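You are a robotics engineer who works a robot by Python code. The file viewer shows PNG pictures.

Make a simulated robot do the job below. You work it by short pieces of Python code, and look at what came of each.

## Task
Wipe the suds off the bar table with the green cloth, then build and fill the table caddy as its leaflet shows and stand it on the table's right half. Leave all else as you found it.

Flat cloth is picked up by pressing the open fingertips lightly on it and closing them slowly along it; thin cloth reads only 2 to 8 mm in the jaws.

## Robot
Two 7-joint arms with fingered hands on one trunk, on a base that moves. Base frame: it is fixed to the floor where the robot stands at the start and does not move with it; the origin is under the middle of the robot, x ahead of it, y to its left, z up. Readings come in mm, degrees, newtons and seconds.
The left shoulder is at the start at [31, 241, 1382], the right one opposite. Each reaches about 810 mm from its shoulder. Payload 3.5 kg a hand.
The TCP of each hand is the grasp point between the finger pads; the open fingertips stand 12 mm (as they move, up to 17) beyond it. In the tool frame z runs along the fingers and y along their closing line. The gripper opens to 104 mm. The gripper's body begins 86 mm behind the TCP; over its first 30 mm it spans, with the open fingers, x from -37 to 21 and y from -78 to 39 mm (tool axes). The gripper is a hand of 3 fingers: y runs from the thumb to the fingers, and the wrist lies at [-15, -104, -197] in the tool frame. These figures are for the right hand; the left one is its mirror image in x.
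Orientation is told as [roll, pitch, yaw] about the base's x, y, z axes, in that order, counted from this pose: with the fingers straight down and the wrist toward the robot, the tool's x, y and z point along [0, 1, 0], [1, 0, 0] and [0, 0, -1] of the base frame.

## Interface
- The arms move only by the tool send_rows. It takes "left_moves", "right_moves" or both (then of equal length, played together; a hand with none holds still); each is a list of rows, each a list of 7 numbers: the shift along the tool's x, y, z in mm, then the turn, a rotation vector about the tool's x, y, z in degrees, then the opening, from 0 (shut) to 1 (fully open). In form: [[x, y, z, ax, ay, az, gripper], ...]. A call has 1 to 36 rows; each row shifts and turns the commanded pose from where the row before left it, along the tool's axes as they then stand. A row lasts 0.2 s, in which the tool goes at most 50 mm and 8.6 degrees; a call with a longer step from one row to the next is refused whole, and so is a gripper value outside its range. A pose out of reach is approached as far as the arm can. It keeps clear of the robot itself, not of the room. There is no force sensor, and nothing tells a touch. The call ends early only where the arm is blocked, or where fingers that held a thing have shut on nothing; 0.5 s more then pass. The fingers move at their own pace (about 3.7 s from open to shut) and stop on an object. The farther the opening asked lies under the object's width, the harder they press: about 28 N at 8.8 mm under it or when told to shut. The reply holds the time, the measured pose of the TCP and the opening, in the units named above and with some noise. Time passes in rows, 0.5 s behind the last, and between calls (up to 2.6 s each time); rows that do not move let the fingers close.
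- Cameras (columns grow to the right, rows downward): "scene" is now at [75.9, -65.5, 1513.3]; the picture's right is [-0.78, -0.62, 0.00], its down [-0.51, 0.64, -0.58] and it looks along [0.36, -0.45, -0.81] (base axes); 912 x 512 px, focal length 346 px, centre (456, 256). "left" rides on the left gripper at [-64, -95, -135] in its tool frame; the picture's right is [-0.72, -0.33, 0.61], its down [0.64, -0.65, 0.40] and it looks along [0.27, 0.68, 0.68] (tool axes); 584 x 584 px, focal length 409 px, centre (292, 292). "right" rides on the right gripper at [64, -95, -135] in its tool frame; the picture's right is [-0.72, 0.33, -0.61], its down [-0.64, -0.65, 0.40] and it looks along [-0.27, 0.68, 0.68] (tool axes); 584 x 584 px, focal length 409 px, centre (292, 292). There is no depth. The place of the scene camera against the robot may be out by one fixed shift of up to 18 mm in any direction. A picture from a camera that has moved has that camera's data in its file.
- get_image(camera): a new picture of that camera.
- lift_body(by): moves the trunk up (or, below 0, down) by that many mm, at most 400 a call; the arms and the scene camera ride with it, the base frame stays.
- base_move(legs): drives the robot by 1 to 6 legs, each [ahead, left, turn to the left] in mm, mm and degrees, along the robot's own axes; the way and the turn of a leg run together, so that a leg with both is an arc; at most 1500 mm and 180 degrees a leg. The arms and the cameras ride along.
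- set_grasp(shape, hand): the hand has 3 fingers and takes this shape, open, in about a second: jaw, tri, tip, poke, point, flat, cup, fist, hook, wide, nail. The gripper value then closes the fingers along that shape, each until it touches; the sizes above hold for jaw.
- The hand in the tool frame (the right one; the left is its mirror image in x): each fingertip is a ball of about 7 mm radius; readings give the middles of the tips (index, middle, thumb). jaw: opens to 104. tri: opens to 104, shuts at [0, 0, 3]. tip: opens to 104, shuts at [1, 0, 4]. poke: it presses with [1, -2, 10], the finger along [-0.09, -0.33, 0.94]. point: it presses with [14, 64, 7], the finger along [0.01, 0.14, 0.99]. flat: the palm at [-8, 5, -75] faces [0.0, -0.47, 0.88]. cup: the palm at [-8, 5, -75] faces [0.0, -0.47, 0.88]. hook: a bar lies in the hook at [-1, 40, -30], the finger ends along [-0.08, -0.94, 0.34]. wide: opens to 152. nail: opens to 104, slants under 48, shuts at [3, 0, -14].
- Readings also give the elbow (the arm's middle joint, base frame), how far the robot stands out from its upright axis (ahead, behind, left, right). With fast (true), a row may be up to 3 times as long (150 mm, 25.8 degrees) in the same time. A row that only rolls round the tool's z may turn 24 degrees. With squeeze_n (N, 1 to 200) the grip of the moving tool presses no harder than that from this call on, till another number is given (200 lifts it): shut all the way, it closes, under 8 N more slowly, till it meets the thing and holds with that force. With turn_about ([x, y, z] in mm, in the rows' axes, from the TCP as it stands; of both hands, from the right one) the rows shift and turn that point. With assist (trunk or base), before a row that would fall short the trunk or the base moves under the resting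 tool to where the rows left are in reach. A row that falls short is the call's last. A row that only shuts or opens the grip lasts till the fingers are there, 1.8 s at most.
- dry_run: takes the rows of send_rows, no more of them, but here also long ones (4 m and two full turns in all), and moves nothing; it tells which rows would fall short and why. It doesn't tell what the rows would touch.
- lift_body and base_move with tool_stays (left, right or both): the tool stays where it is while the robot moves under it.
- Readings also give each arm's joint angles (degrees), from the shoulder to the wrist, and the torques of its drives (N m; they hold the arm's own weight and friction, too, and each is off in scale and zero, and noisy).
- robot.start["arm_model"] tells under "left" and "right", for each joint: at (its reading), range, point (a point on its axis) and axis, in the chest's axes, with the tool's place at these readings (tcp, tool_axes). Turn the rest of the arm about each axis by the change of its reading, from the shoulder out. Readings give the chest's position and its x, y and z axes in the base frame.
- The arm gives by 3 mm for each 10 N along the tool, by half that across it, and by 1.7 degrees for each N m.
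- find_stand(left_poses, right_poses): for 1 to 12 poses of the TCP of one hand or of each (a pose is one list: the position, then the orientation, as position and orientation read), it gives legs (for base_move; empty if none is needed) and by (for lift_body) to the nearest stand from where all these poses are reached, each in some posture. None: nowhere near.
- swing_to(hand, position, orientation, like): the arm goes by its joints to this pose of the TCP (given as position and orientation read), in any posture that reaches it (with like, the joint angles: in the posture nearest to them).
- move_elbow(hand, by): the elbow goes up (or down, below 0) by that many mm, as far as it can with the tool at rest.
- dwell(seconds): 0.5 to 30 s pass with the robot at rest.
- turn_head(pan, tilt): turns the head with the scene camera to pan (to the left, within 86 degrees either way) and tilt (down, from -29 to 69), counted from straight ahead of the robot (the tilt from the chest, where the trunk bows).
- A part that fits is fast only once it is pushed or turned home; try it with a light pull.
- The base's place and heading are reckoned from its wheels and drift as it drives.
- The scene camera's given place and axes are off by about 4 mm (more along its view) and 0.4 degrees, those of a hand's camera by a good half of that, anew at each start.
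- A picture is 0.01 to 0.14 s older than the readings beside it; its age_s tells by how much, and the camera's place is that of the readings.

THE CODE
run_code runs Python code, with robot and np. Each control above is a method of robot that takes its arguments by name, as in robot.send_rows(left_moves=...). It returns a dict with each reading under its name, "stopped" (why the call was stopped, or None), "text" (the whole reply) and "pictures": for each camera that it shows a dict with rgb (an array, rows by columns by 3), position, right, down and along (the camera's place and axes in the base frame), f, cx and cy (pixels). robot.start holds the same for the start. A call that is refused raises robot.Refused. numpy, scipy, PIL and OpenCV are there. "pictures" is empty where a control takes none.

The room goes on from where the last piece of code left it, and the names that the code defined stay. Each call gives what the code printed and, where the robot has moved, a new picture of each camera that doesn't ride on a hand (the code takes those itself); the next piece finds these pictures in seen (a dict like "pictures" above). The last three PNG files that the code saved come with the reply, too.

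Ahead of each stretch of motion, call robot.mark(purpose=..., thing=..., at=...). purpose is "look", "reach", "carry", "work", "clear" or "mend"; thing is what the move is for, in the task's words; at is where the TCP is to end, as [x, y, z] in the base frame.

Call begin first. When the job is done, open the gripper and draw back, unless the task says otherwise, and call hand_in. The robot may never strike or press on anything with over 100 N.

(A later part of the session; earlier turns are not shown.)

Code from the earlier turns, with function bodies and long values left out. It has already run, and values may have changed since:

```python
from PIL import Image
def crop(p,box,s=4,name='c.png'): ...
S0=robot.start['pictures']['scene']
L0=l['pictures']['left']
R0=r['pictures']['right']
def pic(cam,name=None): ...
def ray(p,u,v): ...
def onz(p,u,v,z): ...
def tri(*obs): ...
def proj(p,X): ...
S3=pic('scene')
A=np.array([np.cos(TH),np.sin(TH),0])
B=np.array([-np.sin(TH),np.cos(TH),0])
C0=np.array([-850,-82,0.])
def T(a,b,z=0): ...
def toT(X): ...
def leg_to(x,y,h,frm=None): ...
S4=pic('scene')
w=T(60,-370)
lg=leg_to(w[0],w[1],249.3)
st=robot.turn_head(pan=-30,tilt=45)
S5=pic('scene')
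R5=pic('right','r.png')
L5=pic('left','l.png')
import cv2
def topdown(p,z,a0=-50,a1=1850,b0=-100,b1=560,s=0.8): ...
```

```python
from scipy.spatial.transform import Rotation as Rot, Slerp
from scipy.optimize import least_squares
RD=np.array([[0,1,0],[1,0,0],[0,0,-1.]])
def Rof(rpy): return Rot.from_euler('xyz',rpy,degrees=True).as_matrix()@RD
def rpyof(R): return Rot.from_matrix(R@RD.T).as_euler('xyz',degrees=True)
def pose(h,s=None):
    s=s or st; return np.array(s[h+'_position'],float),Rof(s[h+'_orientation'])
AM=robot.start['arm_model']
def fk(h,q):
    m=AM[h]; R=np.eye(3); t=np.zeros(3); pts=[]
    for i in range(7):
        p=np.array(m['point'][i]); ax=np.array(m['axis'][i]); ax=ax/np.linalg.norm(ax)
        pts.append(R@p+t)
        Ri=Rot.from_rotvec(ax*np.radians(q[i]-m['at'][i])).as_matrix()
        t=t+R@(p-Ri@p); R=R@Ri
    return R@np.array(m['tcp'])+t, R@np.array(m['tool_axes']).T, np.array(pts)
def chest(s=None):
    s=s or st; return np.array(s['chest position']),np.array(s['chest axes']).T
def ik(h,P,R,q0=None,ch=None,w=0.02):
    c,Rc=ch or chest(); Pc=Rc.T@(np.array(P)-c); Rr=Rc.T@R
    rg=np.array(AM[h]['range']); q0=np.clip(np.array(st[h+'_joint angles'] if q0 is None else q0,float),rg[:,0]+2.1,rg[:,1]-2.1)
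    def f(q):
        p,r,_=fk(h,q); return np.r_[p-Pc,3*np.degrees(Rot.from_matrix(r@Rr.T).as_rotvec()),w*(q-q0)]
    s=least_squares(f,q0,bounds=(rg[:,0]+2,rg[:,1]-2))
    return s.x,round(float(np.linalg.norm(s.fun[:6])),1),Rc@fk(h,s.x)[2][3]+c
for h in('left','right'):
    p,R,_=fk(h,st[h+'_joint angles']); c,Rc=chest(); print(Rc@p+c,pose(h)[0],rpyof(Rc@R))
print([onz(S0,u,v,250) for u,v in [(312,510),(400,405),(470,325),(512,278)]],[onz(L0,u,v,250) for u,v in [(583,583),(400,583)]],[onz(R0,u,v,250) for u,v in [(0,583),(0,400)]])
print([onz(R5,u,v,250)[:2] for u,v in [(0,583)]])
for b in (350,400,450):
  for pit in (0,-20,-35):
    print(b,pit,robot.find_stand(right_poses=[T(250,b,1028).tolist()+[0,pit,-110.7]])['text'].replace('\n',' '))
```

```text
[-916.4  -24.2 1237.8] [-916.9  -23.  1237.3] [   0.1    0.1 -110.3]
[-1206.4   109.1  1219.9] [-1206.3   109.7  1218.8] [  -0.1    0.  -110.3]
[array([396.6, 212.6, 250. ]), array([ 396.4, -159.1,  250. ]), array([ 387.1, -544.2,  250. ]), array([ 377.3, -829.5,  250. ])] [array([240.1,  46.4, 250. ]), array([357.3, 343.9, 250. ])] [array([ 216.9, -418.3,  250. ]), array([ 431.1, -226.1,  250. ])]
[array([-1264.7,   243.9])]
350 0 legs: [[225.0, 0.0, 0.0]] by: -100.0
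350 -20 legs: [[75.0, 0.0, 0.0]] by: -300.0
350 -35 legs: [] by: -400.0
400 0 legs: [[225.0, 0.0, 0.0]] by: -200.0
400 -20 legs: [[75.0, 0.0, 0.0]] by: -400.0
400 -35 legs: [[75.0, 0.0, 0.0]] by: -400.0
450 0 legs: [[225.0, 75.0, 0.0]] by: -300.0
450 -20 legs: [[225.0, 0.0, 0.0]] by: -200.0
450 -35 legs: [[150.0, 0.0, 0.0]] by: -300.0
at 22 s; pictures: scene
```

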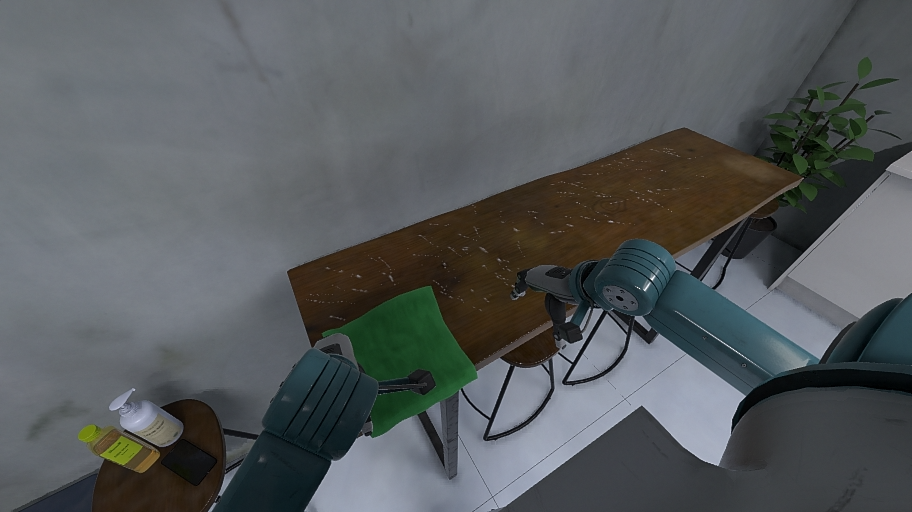

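```python
CMD={h:pose(h) for h in('left','right')}; GR={'left':1.0,'right':1.0}
def sync(hs=('left','right')):
    for h in hs: CMD[h]=pose(h)
def interp(P0,R0_,g0,wps,v=40,w=7.5):
    out=[]
    for wp in wps:
        P,R,g=wp[0],wp[1],wp[2]; vv=wp[3] if len(wp)>3 else v
        P=P0 if P is None else np.array(P,float); R=R0_ if R is None else R; g=g0 if g is None else g
        rv=Rot.from_matrix(R0_.T@R).as_rotvec()
        n=max(1,int(np.ceil(max(np.linalg.norm(P-P0)/vv,np.degrees(np.linalg.norm(rv))/w))))
        for i in range(1,n+1):
            t=i/n; out.append((P0+(P-P0)*t,R0_@Rot.from_rotvec(rv*t).as_matrix(),g0+(g-g0)*t))
        P0,R0_,g0=P,R,g
    return out
def torows(P0,R0_,path):
    rows=[]
    for P,R,g in path:
        rows.append([float(x) for x in np.r_[R0_.T@(P-P0),np.degrees(Rot.from_matrix(R0_.T@R).as_rotvec()),np.clip(g,0,1)]]); P0,R0_=P,R
    return rows
def go(left=None,right=None,dry=False,v=40,w=7.5,quiet=False,**kw):
    global st
    paths={h:interp(*CMD[h],GR[h],x,v,w) for h,x in(('left',left),('right',right)) if x}
    n=max(len(p) for p in paths.values())
    for h in paths: paths[h]+= [paths[h][-1]]*(n-len(paths[h]))
    rows={h:torows(*CMD[h],paths[h]) for h in paths}
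    if dry:
        print(n,'rows',robot.dry_run(**{h+'_moves':r[:36] for h,r in rows.items()})['text']); return
    for k in range(0,n,36):
        st=robot.send_rows(**{h+'_moves':r[k:k+36] for h,r in rows.items()},**kw)
        for h in paths:
            P,R,g=paths[h][min(k+35,n-1)]; CMD[h]=(P,R); GR[h]=g
        if st['stopped']:
            print('STOPPED',st['stopped']); sync(paths.keys()); return False
    if not quiet:
        for h in paths: print(h,'pos',pose(h)[0],'err',pose(h)[0]-CMD[h][0],'rpy',st[h+'_orientation'],'gap',st[h+'_finger_gap'],'q',st[h+'_joint angles'])
    return True
def Rb(x,y,z,s=None):
    bx,by,h=(s or st)['robot x, y, heading']; h=np.radians(h)
    return np.array([bx+x*np.cos(h)-y*np.sin(h),by+x*np.sin(h)+y*np.cos(h),z])
HD=-110.7
lw=[(Rb(340,380,1335),Rof([0,0,HD]),1)]; rw=[(Rb(395,-195,1335),Rof([0,0,HD]),0.8)]
print(ik('left',*lw[0][:2]),ik('right',*rw[0][:2]))
go(left=lw,right=rw,dry=True)
c,Rc=chest(); c2=T(0,-258,1365)
for a in (100,300,500):
  for b,pit in ((125,0),(250,0),(380,0),(420,-15),(460,-25)):
    print(a,b,pit,ik('right',T(a,b,1027),Rof([0,pit,HD]),ch=(c2,Rc)))
```

```text
(array([   1. ,   27.8,   27. ,  135.9,   39. , -105.5,    3.1]), 0.0, array([-418.8,  105.7, 1324.6])) (array([  21.1,   20.7,  -18.8,  134.7,   14.3, -111.8,   30.1]), 0.0, array([-1138.3,   267.9,  1328.3]))
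11 rows every row is in reach
left fingertips at the last pose, as now bent (base frame): [[-559.0, -216.0, 1332.0], [-543.0, -223.0, 1331.0], [-512.0, -109.0, 1333.0]]
right fingertips at the last pose, as now bent (base frame): [[-1106.0, -70.0, 1332.0], [-1122.0, -65.0, 1331.0], [-1070.0, 42.0, 1333.0]]
100 125 0 (array([  8.5,   5.3, -30.7, 125.2, -10.3, -97.8,  28.5]), 0.0, array([-1027.6,   164.5,  1070.2]))
100 250 0 (array([ 26.9,   2.1, -25.7,  97.5,  -2.7, -87.5,  26.1]), 0.0, array([-1045.6,    74.2,  1107.4]))
100 380 0 (array([ 50.6,  -4.6, -20.8,  52.6,   0.4, -66.9,  21.4]), 0.0, array([-1045.4,   -20.9,  1195.3]))
100 420 -15 (array([ 47.5,  -5.2, -20. ,  51. ,  -8.9, -48.9,  25.7]), 0.0, array([-1039.7,   -12.6,  1182.3]))
100 460 -25 (array([ 52.5,  -7.7, -17.6,  34.7, -21.5, -29.6,  35.4]), 0.1, array([-1033.3,   -29.6,  1204.9]))
300 125 0 (array([ -2.6,  36.7,  -3.4, 129. ,  24.9, -82.7,  24.9]), 0.0, array([-1164.9,   269.9,  1121. ]))
300 250 0 (array([ 21.8,  27.4, -10.6, 100.9,  23. , -80.2,  14.9]), 0.0, array([-1160.8,   152.2,  1124.4]))
300 380 0 (array([ 47.5,  15.9, -12.6,  57.5,  19.1, -65.9,   2.3]), 0.0, array([-1144.3,    31.3,  1188.4]))
300 420 -15 (array([ 44.4,  15.2, -11.7,  56.1,  17.8, -46.7,   1.8]), 0.0, array([-1138. ,    39. ,  1175.4]))
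300 460 -25 (array([ 48.6,  12.8, -11.7,  42.2,  19.8, -27.7,  -3. ]), 0.1, array([-1131.9,    20.2,  1190.6]))
500 125 0 (array([-14.9,  52. ,  22.1, 104.3,  55.8, -64.1,  -1.5]), 0.0, array([-1213.3,   328. ,  1187. ]))
500 250 0 (array([ 23.6,  43.1,   2. ,  76.5,  46.1, -68.3, -11.1]), 0.0, array([-1224.8,   189.3,  1175.2]))
500 380 0 (array([ 67.8,  27.4,   2.1,  11.6,  29.1, -47.4, -36.2]), 10.4, array([-1212. ,    30.5,  1290.4]))
500 420 -15 (array([ 64.2,  26.2,   9.5,  11.5,  40.9, -33.5, -50.8]), 13.6, array([-1208.4,    33.9,  1273.2]))
500 460 -25 (array([ 61.9,  23.6,  16.8,  11.4,  53.2, -23.3, -68.1]), 32.0, array([-1199.9,    31. ,  1260.4]))
at 22 s; pictures: scene
```

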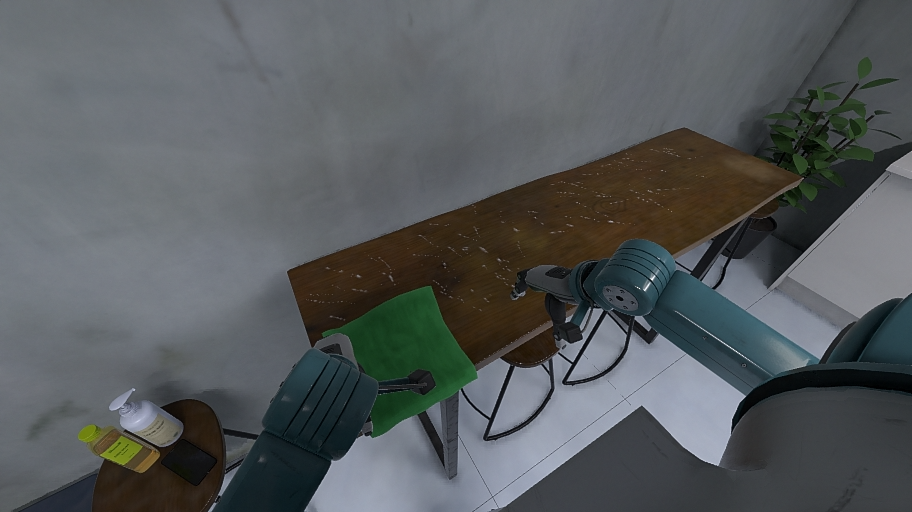

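```python
robot.mark(purpose='reach',thing='green cloth',at=T(190,120,1027).tolist())
go(left=[(Rb(320,380,1305),Rof([0,0,HD]),1)],right=[(Rb(385,-170,1300),Rof([0,0,HD]),0.8)])
w=T(20,-268); st=robot.base_move(legs=[leg_to(w[0],w[1],HD)]); print(st['stopped'],st['robot x, y, heading'],toT(st['chest position']))
if not st['stopped']:
    st=robot.lift_body(by=-200); sync(); print(st['stopped'],toT(st['right_position']),toT(st['left_position']),toT(st['right_elbow']),toT(st['left_elbow']))
R6=pic('right','r.png'); L6=pic('left','l.png'); S6=pic('scene')
```

```text
left pos [-684.5  -97.1 1278. ] err [-158.5   47.5  -27. ] rpy [0.1, 0.1, -110.4] gap 103.7 q [4.3, 36.6, -22.5, 143.9, 14.9, -97.9, 42.0]
right pos [-1063.2   -14.   1300. ] err [ 0.8 -1.1  0. ] rpy [-0.3, 0.0, -110.9] gap 83.9 q [17.7, 21.2, -26.7, 133.7, 9.0, -106.7, 35.4]
None [-773.2, 179.6, -110.2] [  20.6 -274.4 1582.5]
None [ 187.3  114.3 1101.6] [-195.6   61.1 1069.3] [ 326.7 -143.2 1100.6] [-356.3 -218.3 1112.2]
at 29 s; pictures: scene, r.png, l.png
```

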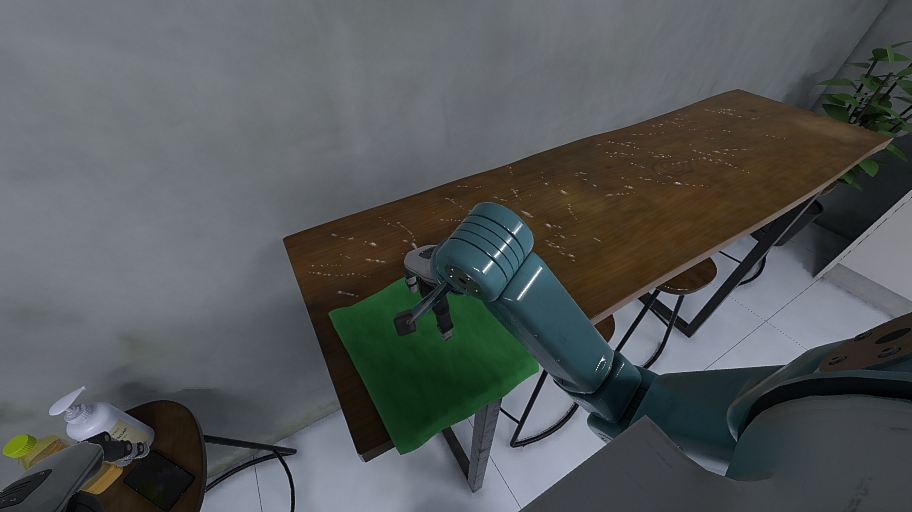

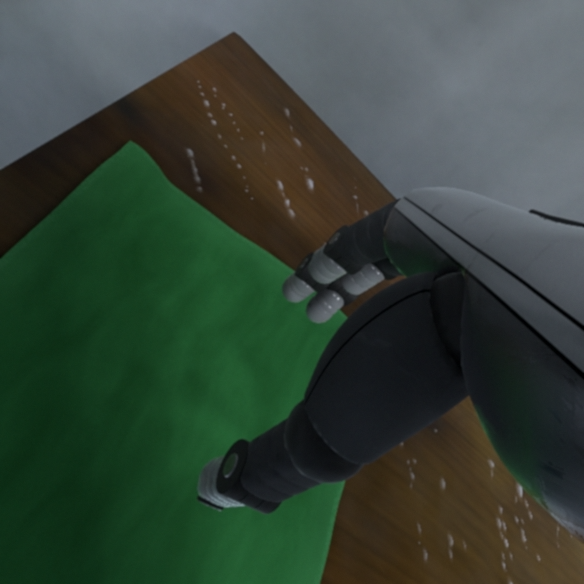

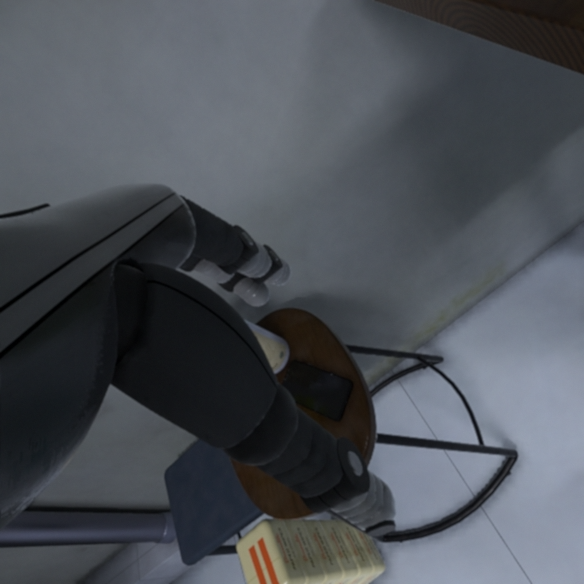

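```python
_go=go
def go(left=None,right=None,dry=False,tol=14,**kw):
    r=_go(left=left,right=right,dry=dry,**kw)
    if dry: return
    hs=[h for h,x in(('left',left),('right',right)) if x]
    if r and any(np.linalg.norm(pose(h)[0]-CMD[h][0])>tol for h in hs):
        print('SHORT',st['text'][:600]); sync(hs); return False
    return r
print(tri((R6,131,140),(L5,315,257),(R5,25,4)), toT(onz(R6,131,140,1015)),toT(onz(R6,234,32,1013)))
GR['right']=0.8
def tq(h='right'): print('  tq',st[h+'_joint torques'],'tips',st[h+'_fingertips'])
tq()
go(right=[(T(187,120,1040),Rof([0,0,HD]),0.8),(T(187,120,1027),None,None,5)]); tq()
```

```text
(array([-987.9, -299.5, 1012.2]), [2.0, 2.7, 1.2]) [  51.4  248.1 1015. ] [  19.5  480.4 1013. ]
  tq [6.5, 1.25, 1.16, 3.22, -0.38, 0.56, 0.1] tips [[5.8, 48.7, 4.2], [-10.7, 47.9, 4.2], [0.2, -48.8, 3.6]]
right pos [-1068.5  -129.6  1025.9] err [-1.2 -1.4 -1.1] rpy [-0.3, 0.0, -110.9] gap 84.7 q [6.3, 17.3, -23.8, 127.4, 0.4, -91.4, 29.5]
  tq [5.85, 1.59, 1.73, 4.38, -0.32, 0.54, 0.06] tips [[6.0, 48.4, 4.1], [-11.8, 48.9, 3.6], [0.2, -48.8, 3.6]]
at 30 s; pictures: scene
```

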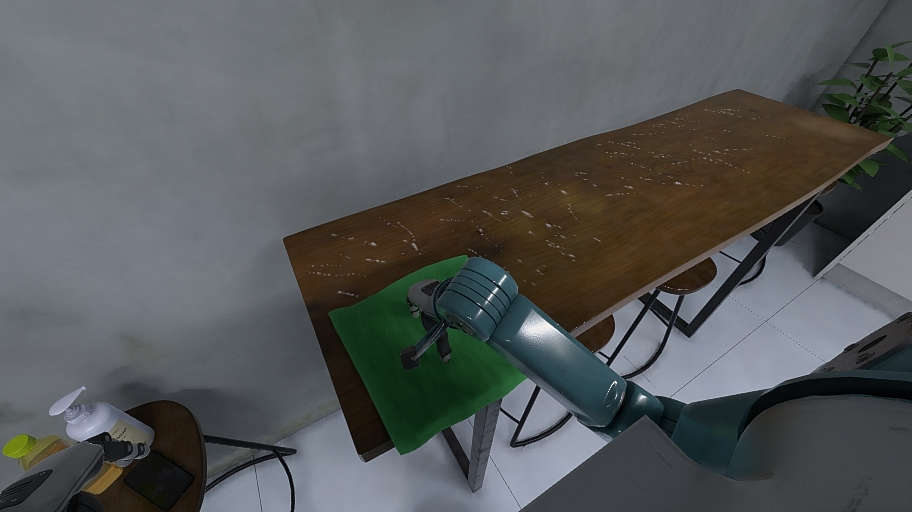

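```python
for z in (1024,1021,1018,1015):
    go(right=[(T(187,120,z),None,None,5)]); tq()
    if pose('right')[0][2]-z>0.2: break
R7=pic('right','r.png')
```

```text
right pos [-1069.1  -127.6  1023. ] err [-1.8  0.6 -1. ] rpy [-0.3, 0.0, -110.9] gap 84.7 q [6.0, 17.4, -24.0, 127.2, 0.1, -90.8, 29.6]
  tq [5.8, 0.8, 1.38, 4.56, -0.35, 0.54, 0.08] tips [[6.0, 48.4, 4.1], [-11.8, 48.9, 3.6], [0.2, -48.8, 3.6]]
right pos [-1068.6  -128.2  1019.4] err [-1.3 -0.  -1.6] rpy [-0.3, 0.1, -110.9] gap 84.7 q [5.8, 17.4, -24.0, 126.6, 0.2, -90.1, 29.6]
  tq [5.99, 1.46, 1.94, 4.39, -0.18, 0.54, 0.01] tips [[6.0, 48.4, 4.1], [-11.8, 48.9, 3.6], [0.2, -48.8, 3.6]]
right pos [-1067.8  -127.9  1017.1] err [-0.5  0.3 -0.9] rpy [-0.3, 0.0, -110.9] gap 84.7 q [5.4, 17.5, -24.1, 126.4, -0.1, -89.5, 29.8]
  tq [5.54, 1.44, 1.59, 4.33, -0.32, 0.52, 0.08] tips [[6.0, 48.4, 4.1], [-11.8, 48.9, 3.6], [0.2, -48.8, 3.6]]
right pos [-1068.1  -129.5  1013.3] err [-0.8 -1.3 -1.7] rpy [-0.3, -0.1, -110.9] gap 84.7 q [5.0, 17.5, -24.2, 126.0, -0.3, -88.7, 29.9]
  tq [4.61, 1.56, 1.15, 3.55, -0.22, 0.33, 0.08] tips [[6.0, 48.4, 4.1], [-11.8, 48.9, 3.6], [0.2, -48.8, 3.6]]
at 32 s; pictures: scene, r.png
```

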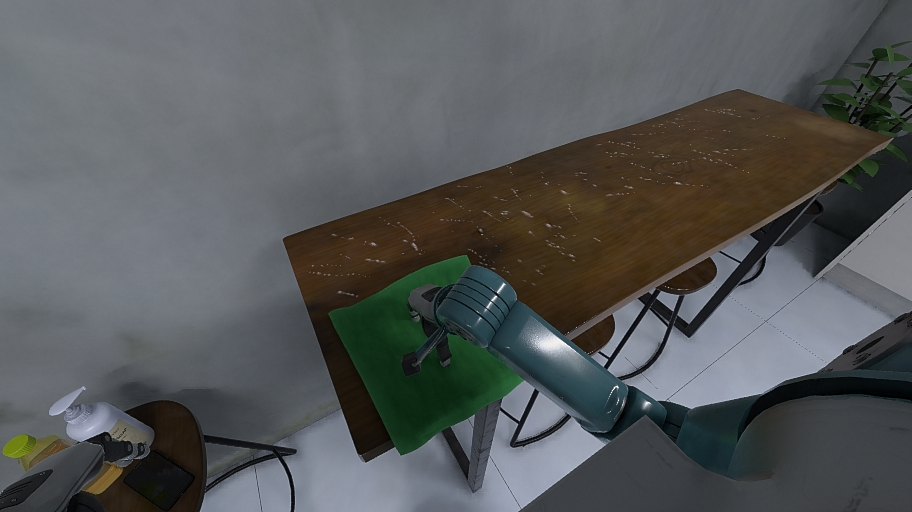

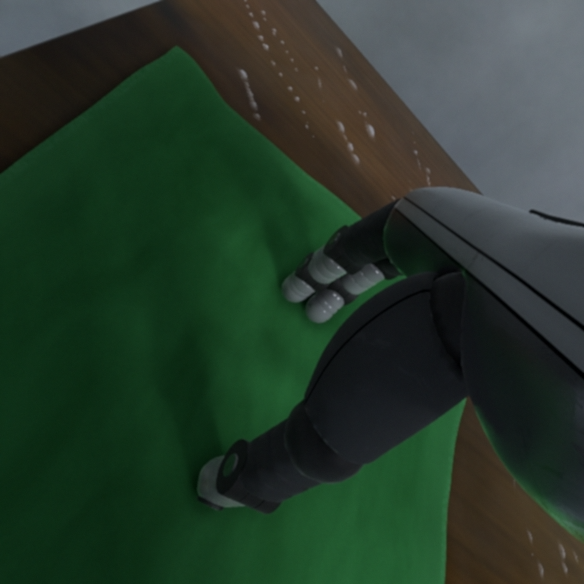

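```python
print(tri((R6,310,184),(R7,371,131)),tri((R6,131,140),(R7,177,46)))
def jac(h,q=None):
    q=np.array(st[h+'_joint angles'] if q is None else q,float); c,Rc=chest(); p0=fk(h,q)[0]
    return np.array([Rc@(fk(h,q+0.1*np.eye(7)[i])[0]-p0)/np.radians(0.1)/1000 for i in range(7)])
def force(h,t0):
    W=np.array([1,1,1.3,1.5,5,8,8])[:,None]
    return np.linalg.lstsq(W*jac(h),-(W[:,0]*(np.array(st[h+'_joint torques'])-t0)),rcond=None)[0]
t0=np.array([5.8,1.35,1.65,4.4,-0.3,0.535,0.06]); print(force('right',t0))
robot.mark(purpose='work',thing='green cloth',at=T(187,120,1014).tolist())
go(right=[(T(187,120,1014),None,0.8)]+[(None,None,g) for g in np.linspace(0.76,0,22)]+[(None,None,0)]*2); tq(); print(force('right',t0))
R8=pic('right','r.png')
```

```text
(array([-1157.4,  -384.7,  1002.6]), [0.2, 0.2]) (array([-986.1, -308.4, 1003.5]), [0.4, 0.4])
[-0.   0.3  2.9]
right pos [-1068.1  -129.8  1012.8] err [-0.8 -1.6 -1.2] rpy [-0.2, 0.0, -110.9] gap 4.4 q [5.0, 17.5, -24.2, 125.8, -0.3, -88.6, 29.9]
  tq [5.28, 1.58, 1.38, 3.85, -0.02, 0.28, 0.03] tips [[8.8, 9.6, 4.2], [-11.6, 5.0, 0.9], [2.3, -2.8, 0.1]]
[-0.6 -0.7  1.5]
at 41 s; pictures: scene, r.png
```

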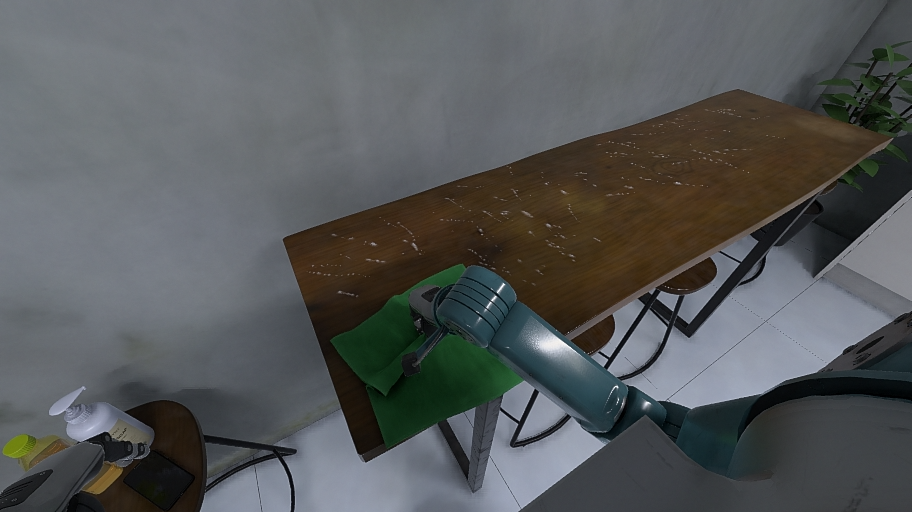

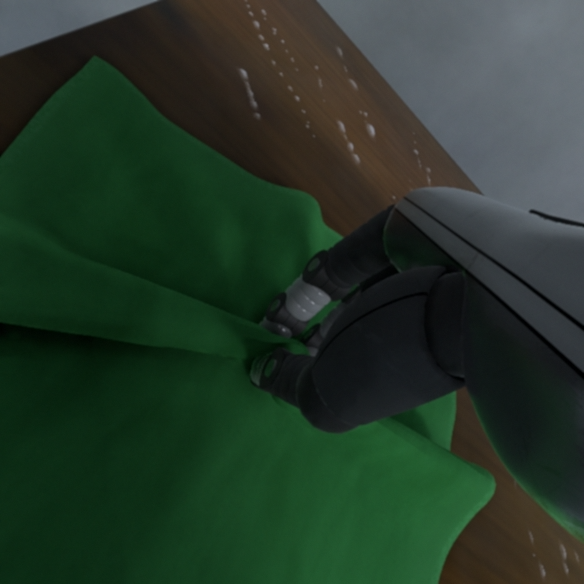

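```python
ZT=1001
print(toT(onz(R6,234,32,ZT)),'cloth home corners',toT(onz(R6,131,140,1003)),toT(onz(R5,233,192,1003)),toT(onz(L5,503.5,84,1003)))
robot.mark(purpose='work',thing='wipe the suds off the bar table',at=T(400,410,1014).tolist())
wp=[(T(150,260,1014),Rof([0,0,HD]),0),(T(130,410,1014),Rof([0,-15,HD]),0),(T(390,410,1014),Rof([0,-20,HD]),0)]
go(right=wp,v=25,dry=True)
go(right=wp,v=25); tq()
R9=pic('right','r.png')
```

```text
[  13.9  505.3 1001. ] cloth home corners [  47.5  260.5 1003. ] [ 338.5  270.3 1003. ] [ 345.7  270.3 1003. ]
24 rows every row is in reach
right fingertips at the last pose, as now bent (base frame): [[-1354.0, -341.0, 1012.0], [-1372.0, -329.0, 1013.0], [-1356.0, -326.0, 1011.0]]
right pos [-1358.8  -327.5  1011.4] err [ 0.9  0.2 -2.6] rpy [0.2, -19.7, -110.6] gap 3.4 q [47.2, 29.5, -32.9, 48.1, 40.4, -27.6, 3.3]
  tq [13.58, 3.97, 2.73, 3.26, -0.07, 0.7, 0.1] tips [[6.4, 9.8, 4.3], [-11.6, 5.0, 0.9], [0.4, -2.9, 0.5]]
at 47 s; pictures: scene, r.png
```

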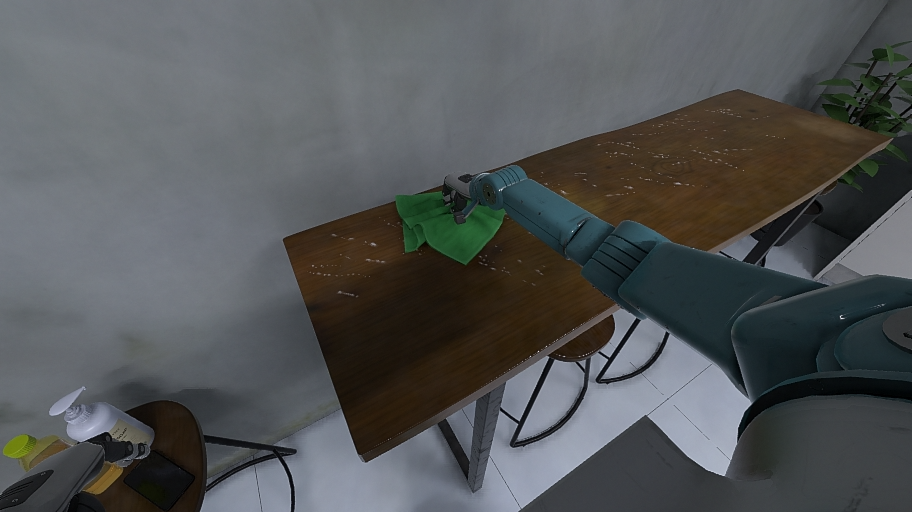

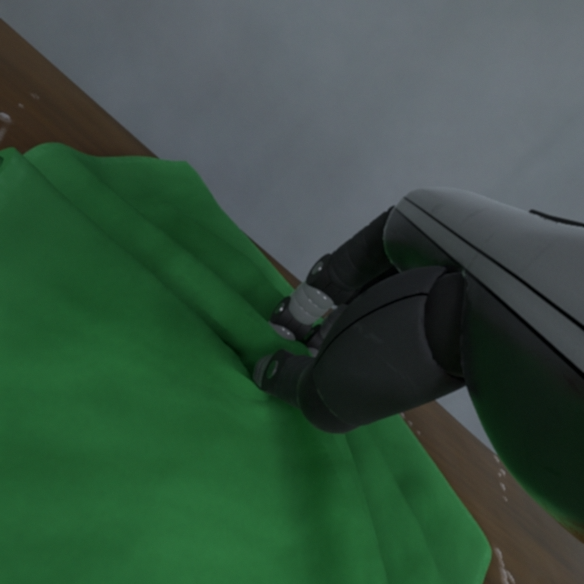

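```python
S9=pic('scene')
def side(ims,name,vert=True):
    Image.fromarray(np.concatenate(ims,0 if vert else 1)).save(name)
side([topdown(p,1010,0,700,200,540,2) for p in (S6,S9)],'a.png')
```

```text
at 47 s; pictures: a.png
```

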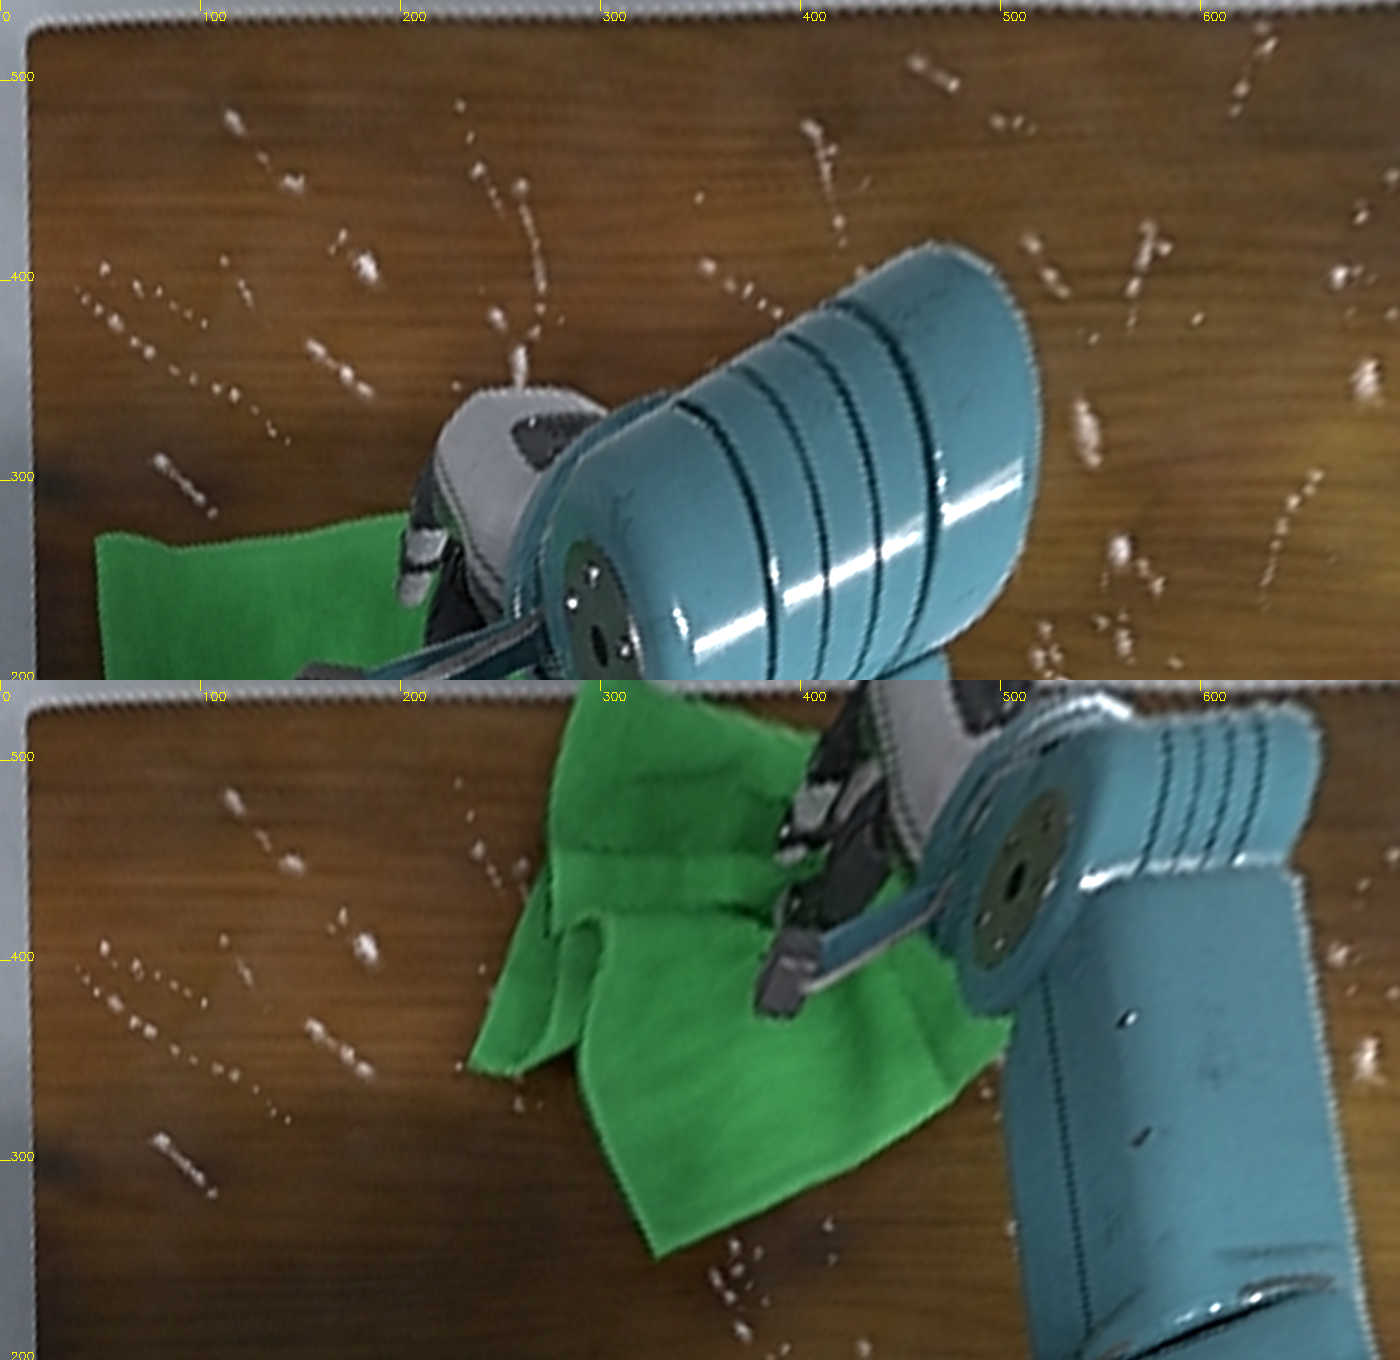

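```python
t0=np.array(st['right_joint torques'])
for z in (1011,1008,1005,1002):
    go(right=[(T(390,410,z),None,0)]); F=force('right',t0); print(z,F); tq()
    if F[2]>7: break
```

```text
right pos [-1359.1  -327.3  1011.8] err [0.6 0.4 0.8] rpy [0.2, -20.0, -110.6] gap 3.4 q [47.3, 29.2, -33.0, 47.5, 40.5, -27.0, 3.0]
1011 [-0.8  0.1  3.3]
  tq [11.48, 3.25, 1.71, 2.26, 0.12, 0.14, -0.01] tips [[6.4, 9.8, 4.3], [-11.6, 5.0, 0.9], [0.4, -2.9, 0.5]]
right pos [-1359.3  -327.6  1011.6] err [0.4 0.1 3.6] rpy [0.3, -20.1, -110.8] gap 3.4 q [47.4, 29.1, -33.0, 47.0, 40.8, -26.6, 2.7]
1008 [-0.1  1.6  7.1]
  tq [9.7, 2.81, 0.96, 1.26, 0.04, -0.24, -0.04] tips [[6.4, 9.8, 4.3], [-11.6, 5.0, 0.9], [0.4, -2.9, 0.5]]
at 48 s; pictures: scene
```

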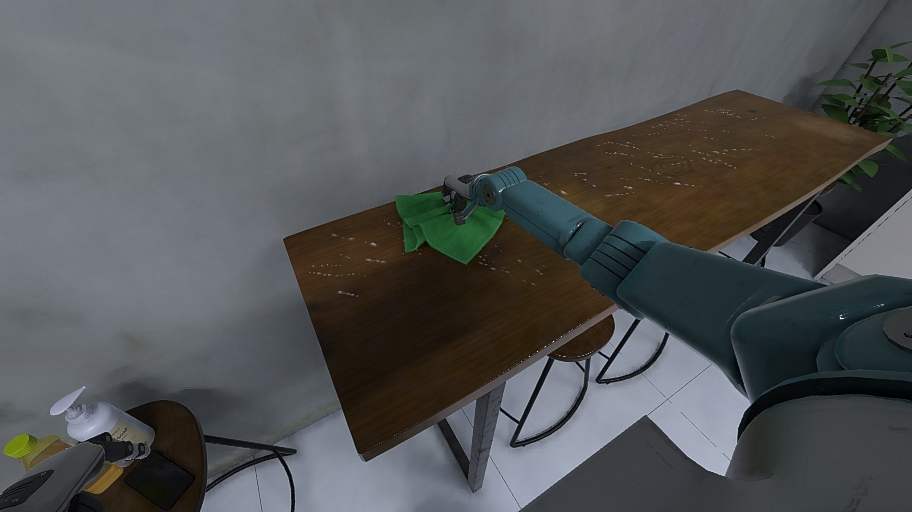

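```python
robot.mark(purpose='work',thing='wipe the suds off the bar table',at=T(330,200,1011).tolist())
wp=[(T(90,390,1007.5),None,0),(T(80,290,1007.5),None,0),(T(330,200,1007.5),None,0)]
go(right=wp,v=25); tq(); print(toT(st['right_elbow']))
S10=pic('scene')
side([topdown(p,1015,0,700,200,540,2) for p in (S6,S10)],'a.png')
R10=pic('right','r.png')
```

```text
right pos [-1225.9  -153.2  1012.3] err [ 3.5 -0.8  4.8] rpy [0.4, -20.1, -110.7] gap 3.4 q [1.8, 47.5, -21.5, 114.1, 5.5, -45.7, 47.6]
  tq [2.24, 7.64, 2.34, 0.75, -0.04, -0.77, -0.15] tips [[6.4, 9.8, 4.3], [-12.1, 5.5, 1.8], [0.4, -2.9, 0.5]]
[ 476.3 -213.3 1173.9]
at 54 s; pictures: scene, a.png, r.png
```

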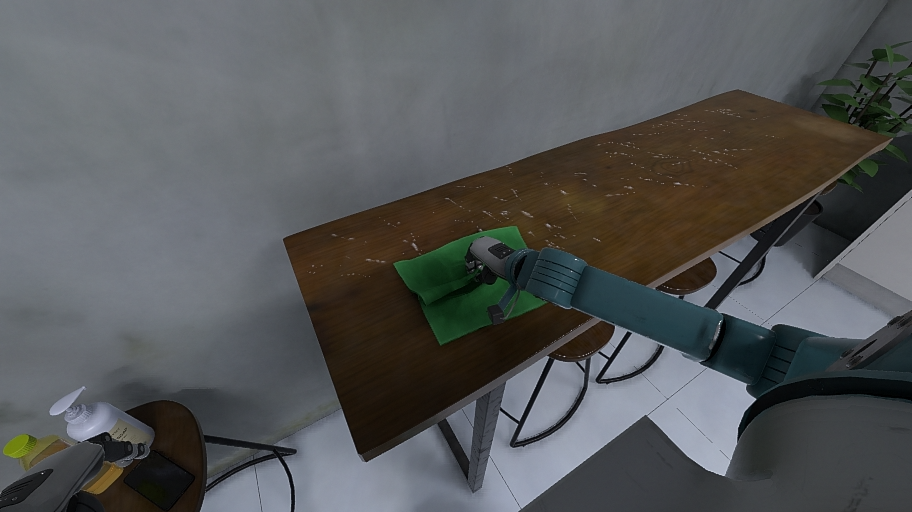

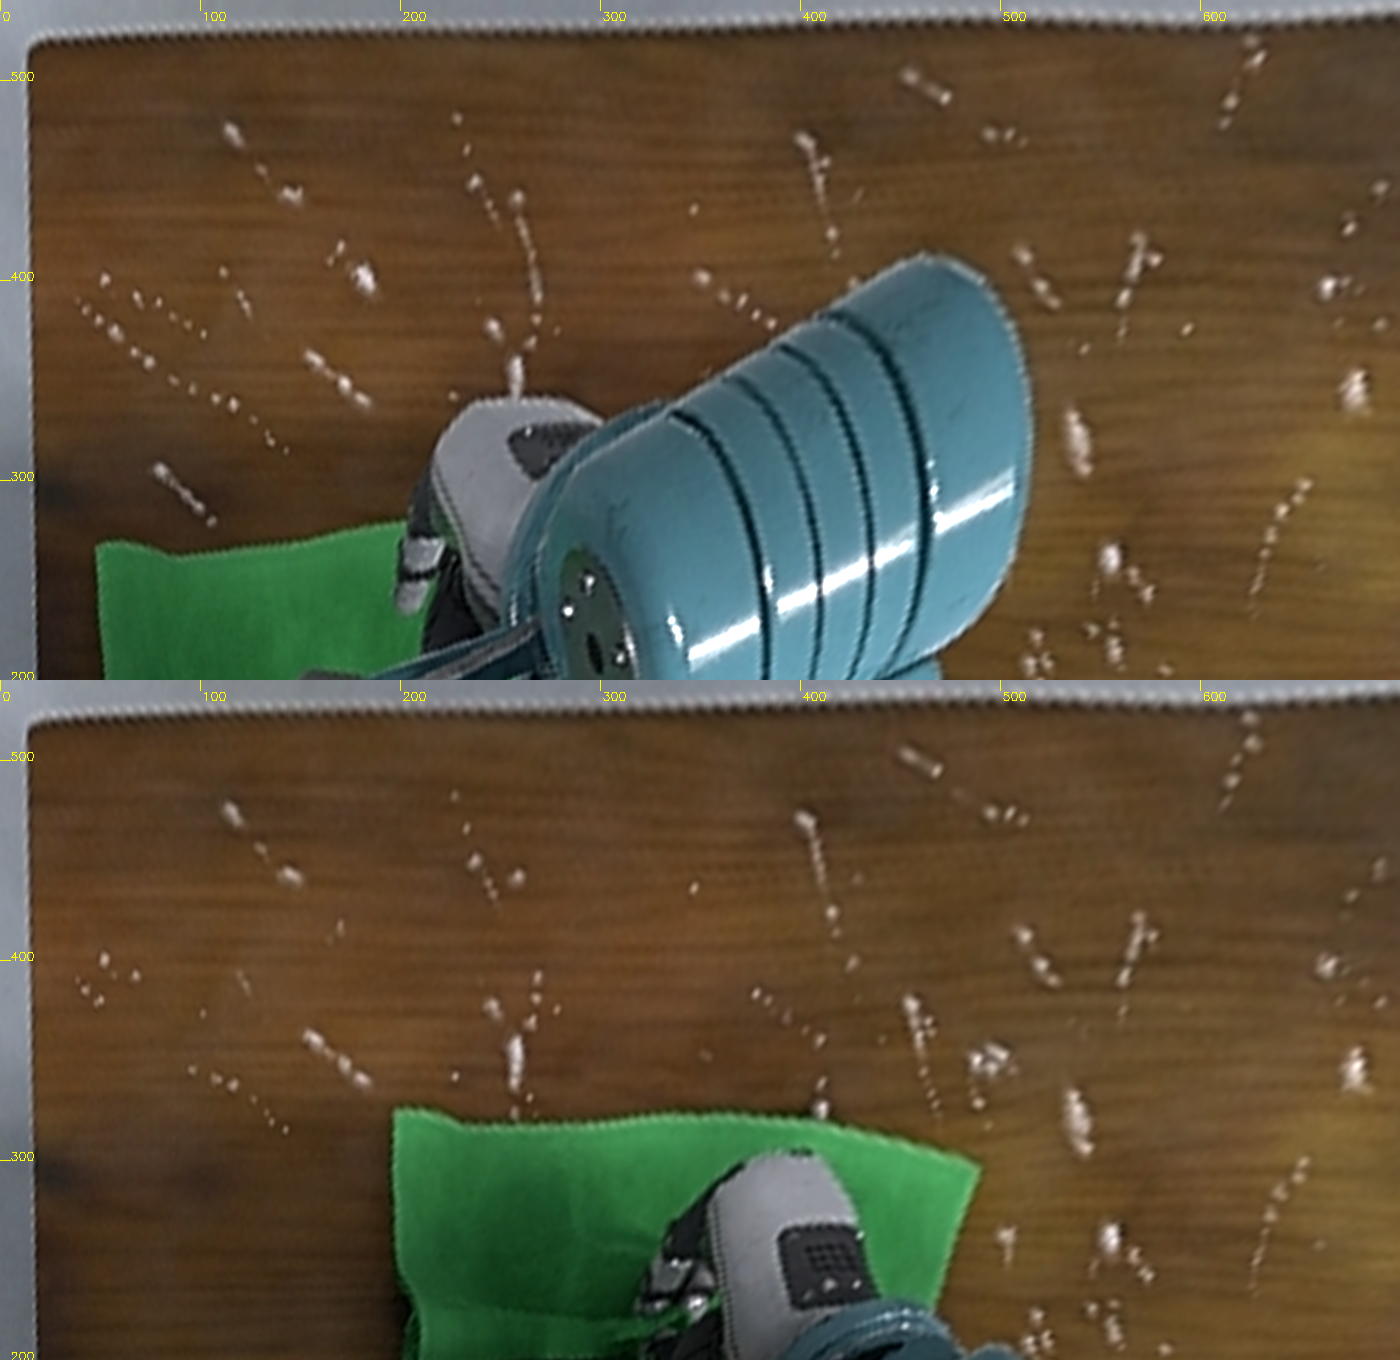

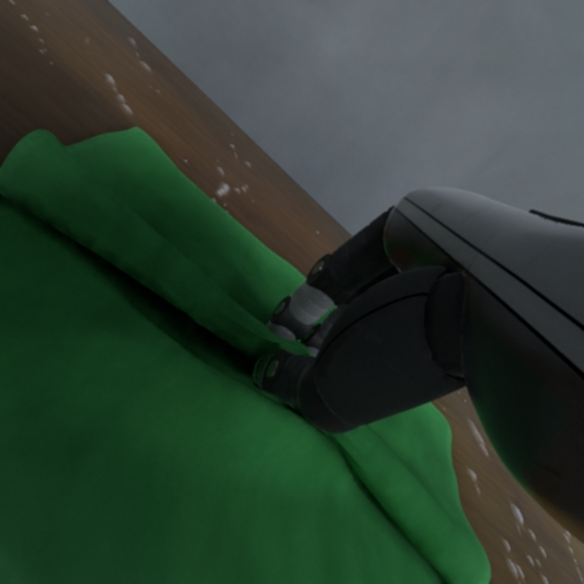

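```python
robot.mark(purpose='work',thing='wipe the suds off the bar table',at=T(430,355,1011).tolist())
z=1002
wp=[(T(410,318,z),None,0),(T(60,318,z),None,0),(T(50,355,z),None,0),(T(430,355,z),None,0)]
go(right=wp,v=35,dry=True)
go(right=wp,v=35,tol=20); tq(); print(toT(st['right_elbow']))
S11=pic('scene')
side([topdown(p,1015,0,700,200,540,2) for p in (S10,S11)],'a.png')
R11=pic('right','r.png')
```

```text
29 rows every row is in reach
right fingertips at the last pose, as now bent (base frame): [[-1374.0, -275.0, 1000.0], [-1389.0, -263.0, 1000.0], [-1375.0, -260.0, 999.0]]
right pos [-1370.6  -265.1  1011.1] err [ 7.1 -3.   9.1] rpy [0.5, -20.8, -110.6] gap 3.2 q [39.5, 45.0, -42.6, 66.1, 39.0, -24.5, 21.4]
  tq [2.9, 8.05, -0.14, -2.5, -0.5, -1.82, -0.37] tips [[6.4, 9.8, 4.3], [-11.7, 5.2, 1.2], [-0.6, -2.0, 0.3]]
[ 457.1  -83.6 1217.4]
at 60 s; pictures: scene, a.png, r.png
```

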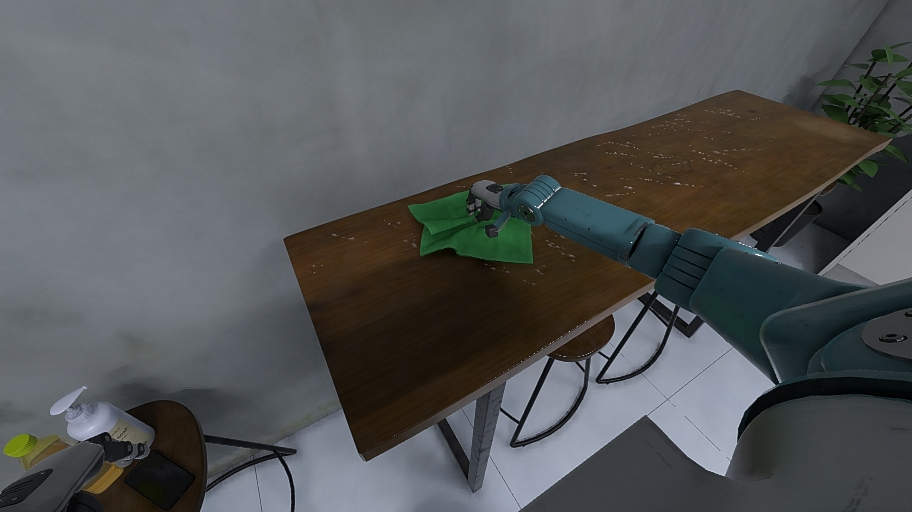

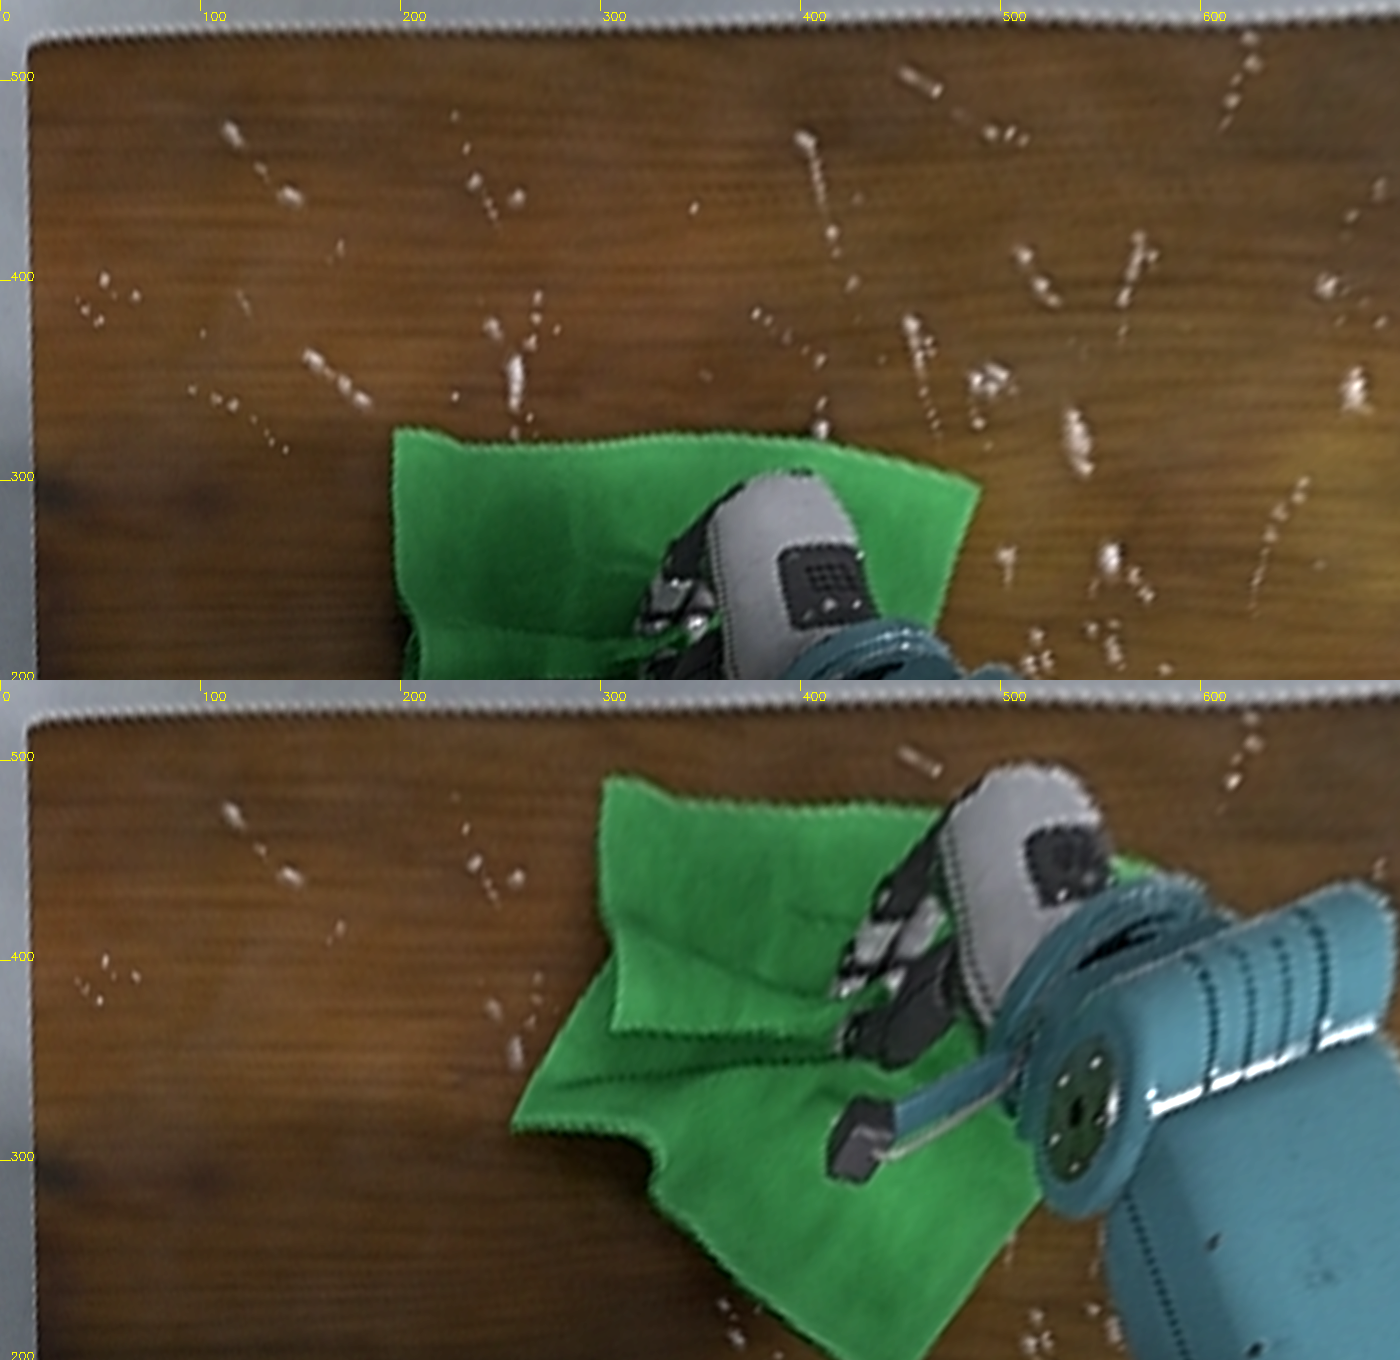

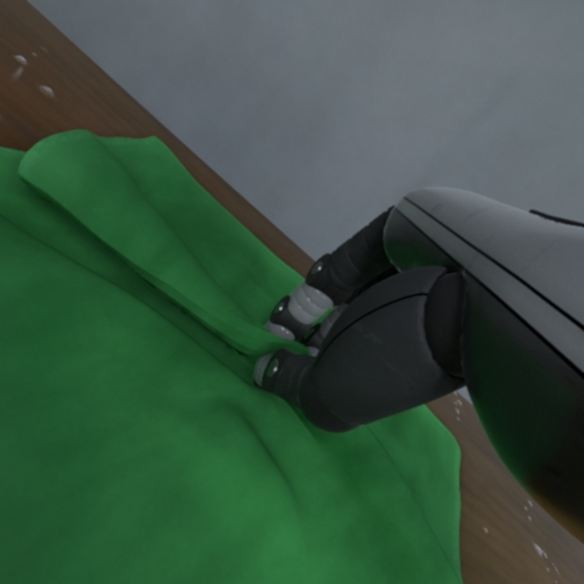

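```python
P,R=pose('left'); Wl=P+R@np.array([15,-104,-197]); R2=Rof([0,-35,HD]); P2=Wl+B*10-R2@np.array([15,-104,-197]); sync(['left'])
robot.mark(purpose='work',thing='wipe the suds off the bar table',at=T(45,385,1011).tolist())
z=1005
wp=[(T(430,385,z),None,0),(T(330,380,z),None,0),(T(275,364,z),None,0),(T(230,364,z),None,0),(T(165,400,z),Rof([0,-23,HD]),0),(T(90,383,z),None,0),(T(35,381,z),None,0)]
go(right=wp,left=[(P2,R2,1,12)],v=25,dry=True)
go(right=wp,left=[(P2,R2,1,12)],v=25,tol=20); tq(); print(toT(st['right_elbow']))
S12=pic('scene')
side([topdown(p,1015,0,700,200,540,2) for p in (S10,S12)],'a.png')
R12=pic('right','r.png')
```

```text
22 rows left hand would fall short: row 2 (row 2: joint 4 at its end (1 is at the shoulder); short by 11.0 mm and 3.0 degrees; another posture of the arm reaches the last pose; with assist the robot looks for a place from which the rows are in reach)
left fingertips at the last pose, as now bent (base frame): [[-750.0, -354.0, 1197.0], [-735.0, -361.0, 1197.0], [-711.0, -266.0, 1131.0]]
right fingertips at the last pose, as now bent (base frame): [[-1014.0, -439.0, 1004.0], [-1029.0, -428.0, 1004.0], [-1015.0, -425.0, 1003.0]]
left pos [-690.4 -218.2 1074.9] err [ 36.   90.7 -91.3] rpy [0.0, -1.1, -110.5] gap 103.7 q [2.1, 28.2, -17.5, 143.5, 9.9, -98.6, 32.8]
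right pos [-1386.   -290.5  1011.1] err [-368.6  135.5    6.1] rpy [0.0, -20.5, -110.7] gap 3.0 q [47.5, 40.6, -47.8, 53.8, 48.5, -21.9, 11.6]
SHORT clock: 61.8
left_position: [-690.4, -218.2, 1074.9]
left_orientation: [0.0, -1.1, -110.5]
left_finger_gap: 103.7
left_shape: jaw
left_fingertips: [[-6.6, 57.3, 2.7], [10.5, 58.5, 4.2], [-0.3, -58.9, 2.2]]
left_joint angles: [2.1, 28.2, -17.5, 143.5, 9.9, -98.6, 32.8]
left_joint torques: [5.97, 2.23, 2.06, 3.51, -0.25, 0.56, 0.1]
left_elbow: [-439.6, -6.8, 1112.1]
left hand out of reach, approached as far as the arm can: row 2 (row 2: joint 4 at its end (1 is at the shoulder); short by 11.0 mm and 3.0 degrees)
right_position: [-1386.0, -290.5, 1011.1]
right_orientation: [0.0, -20.5, -110.7]
rig
  tq [6.07, 3.61, 1.03, 0.47, -0.18, -0.71, -0.01] tips [[6.4, 9.8, 4.3], [-11.7, 5.2, 1.2], [-0.6, -2.0, 0.3]]
[ 438.9  -54.5 1227.3]
at 62 s; pictures: scene, a.png, r.png
```

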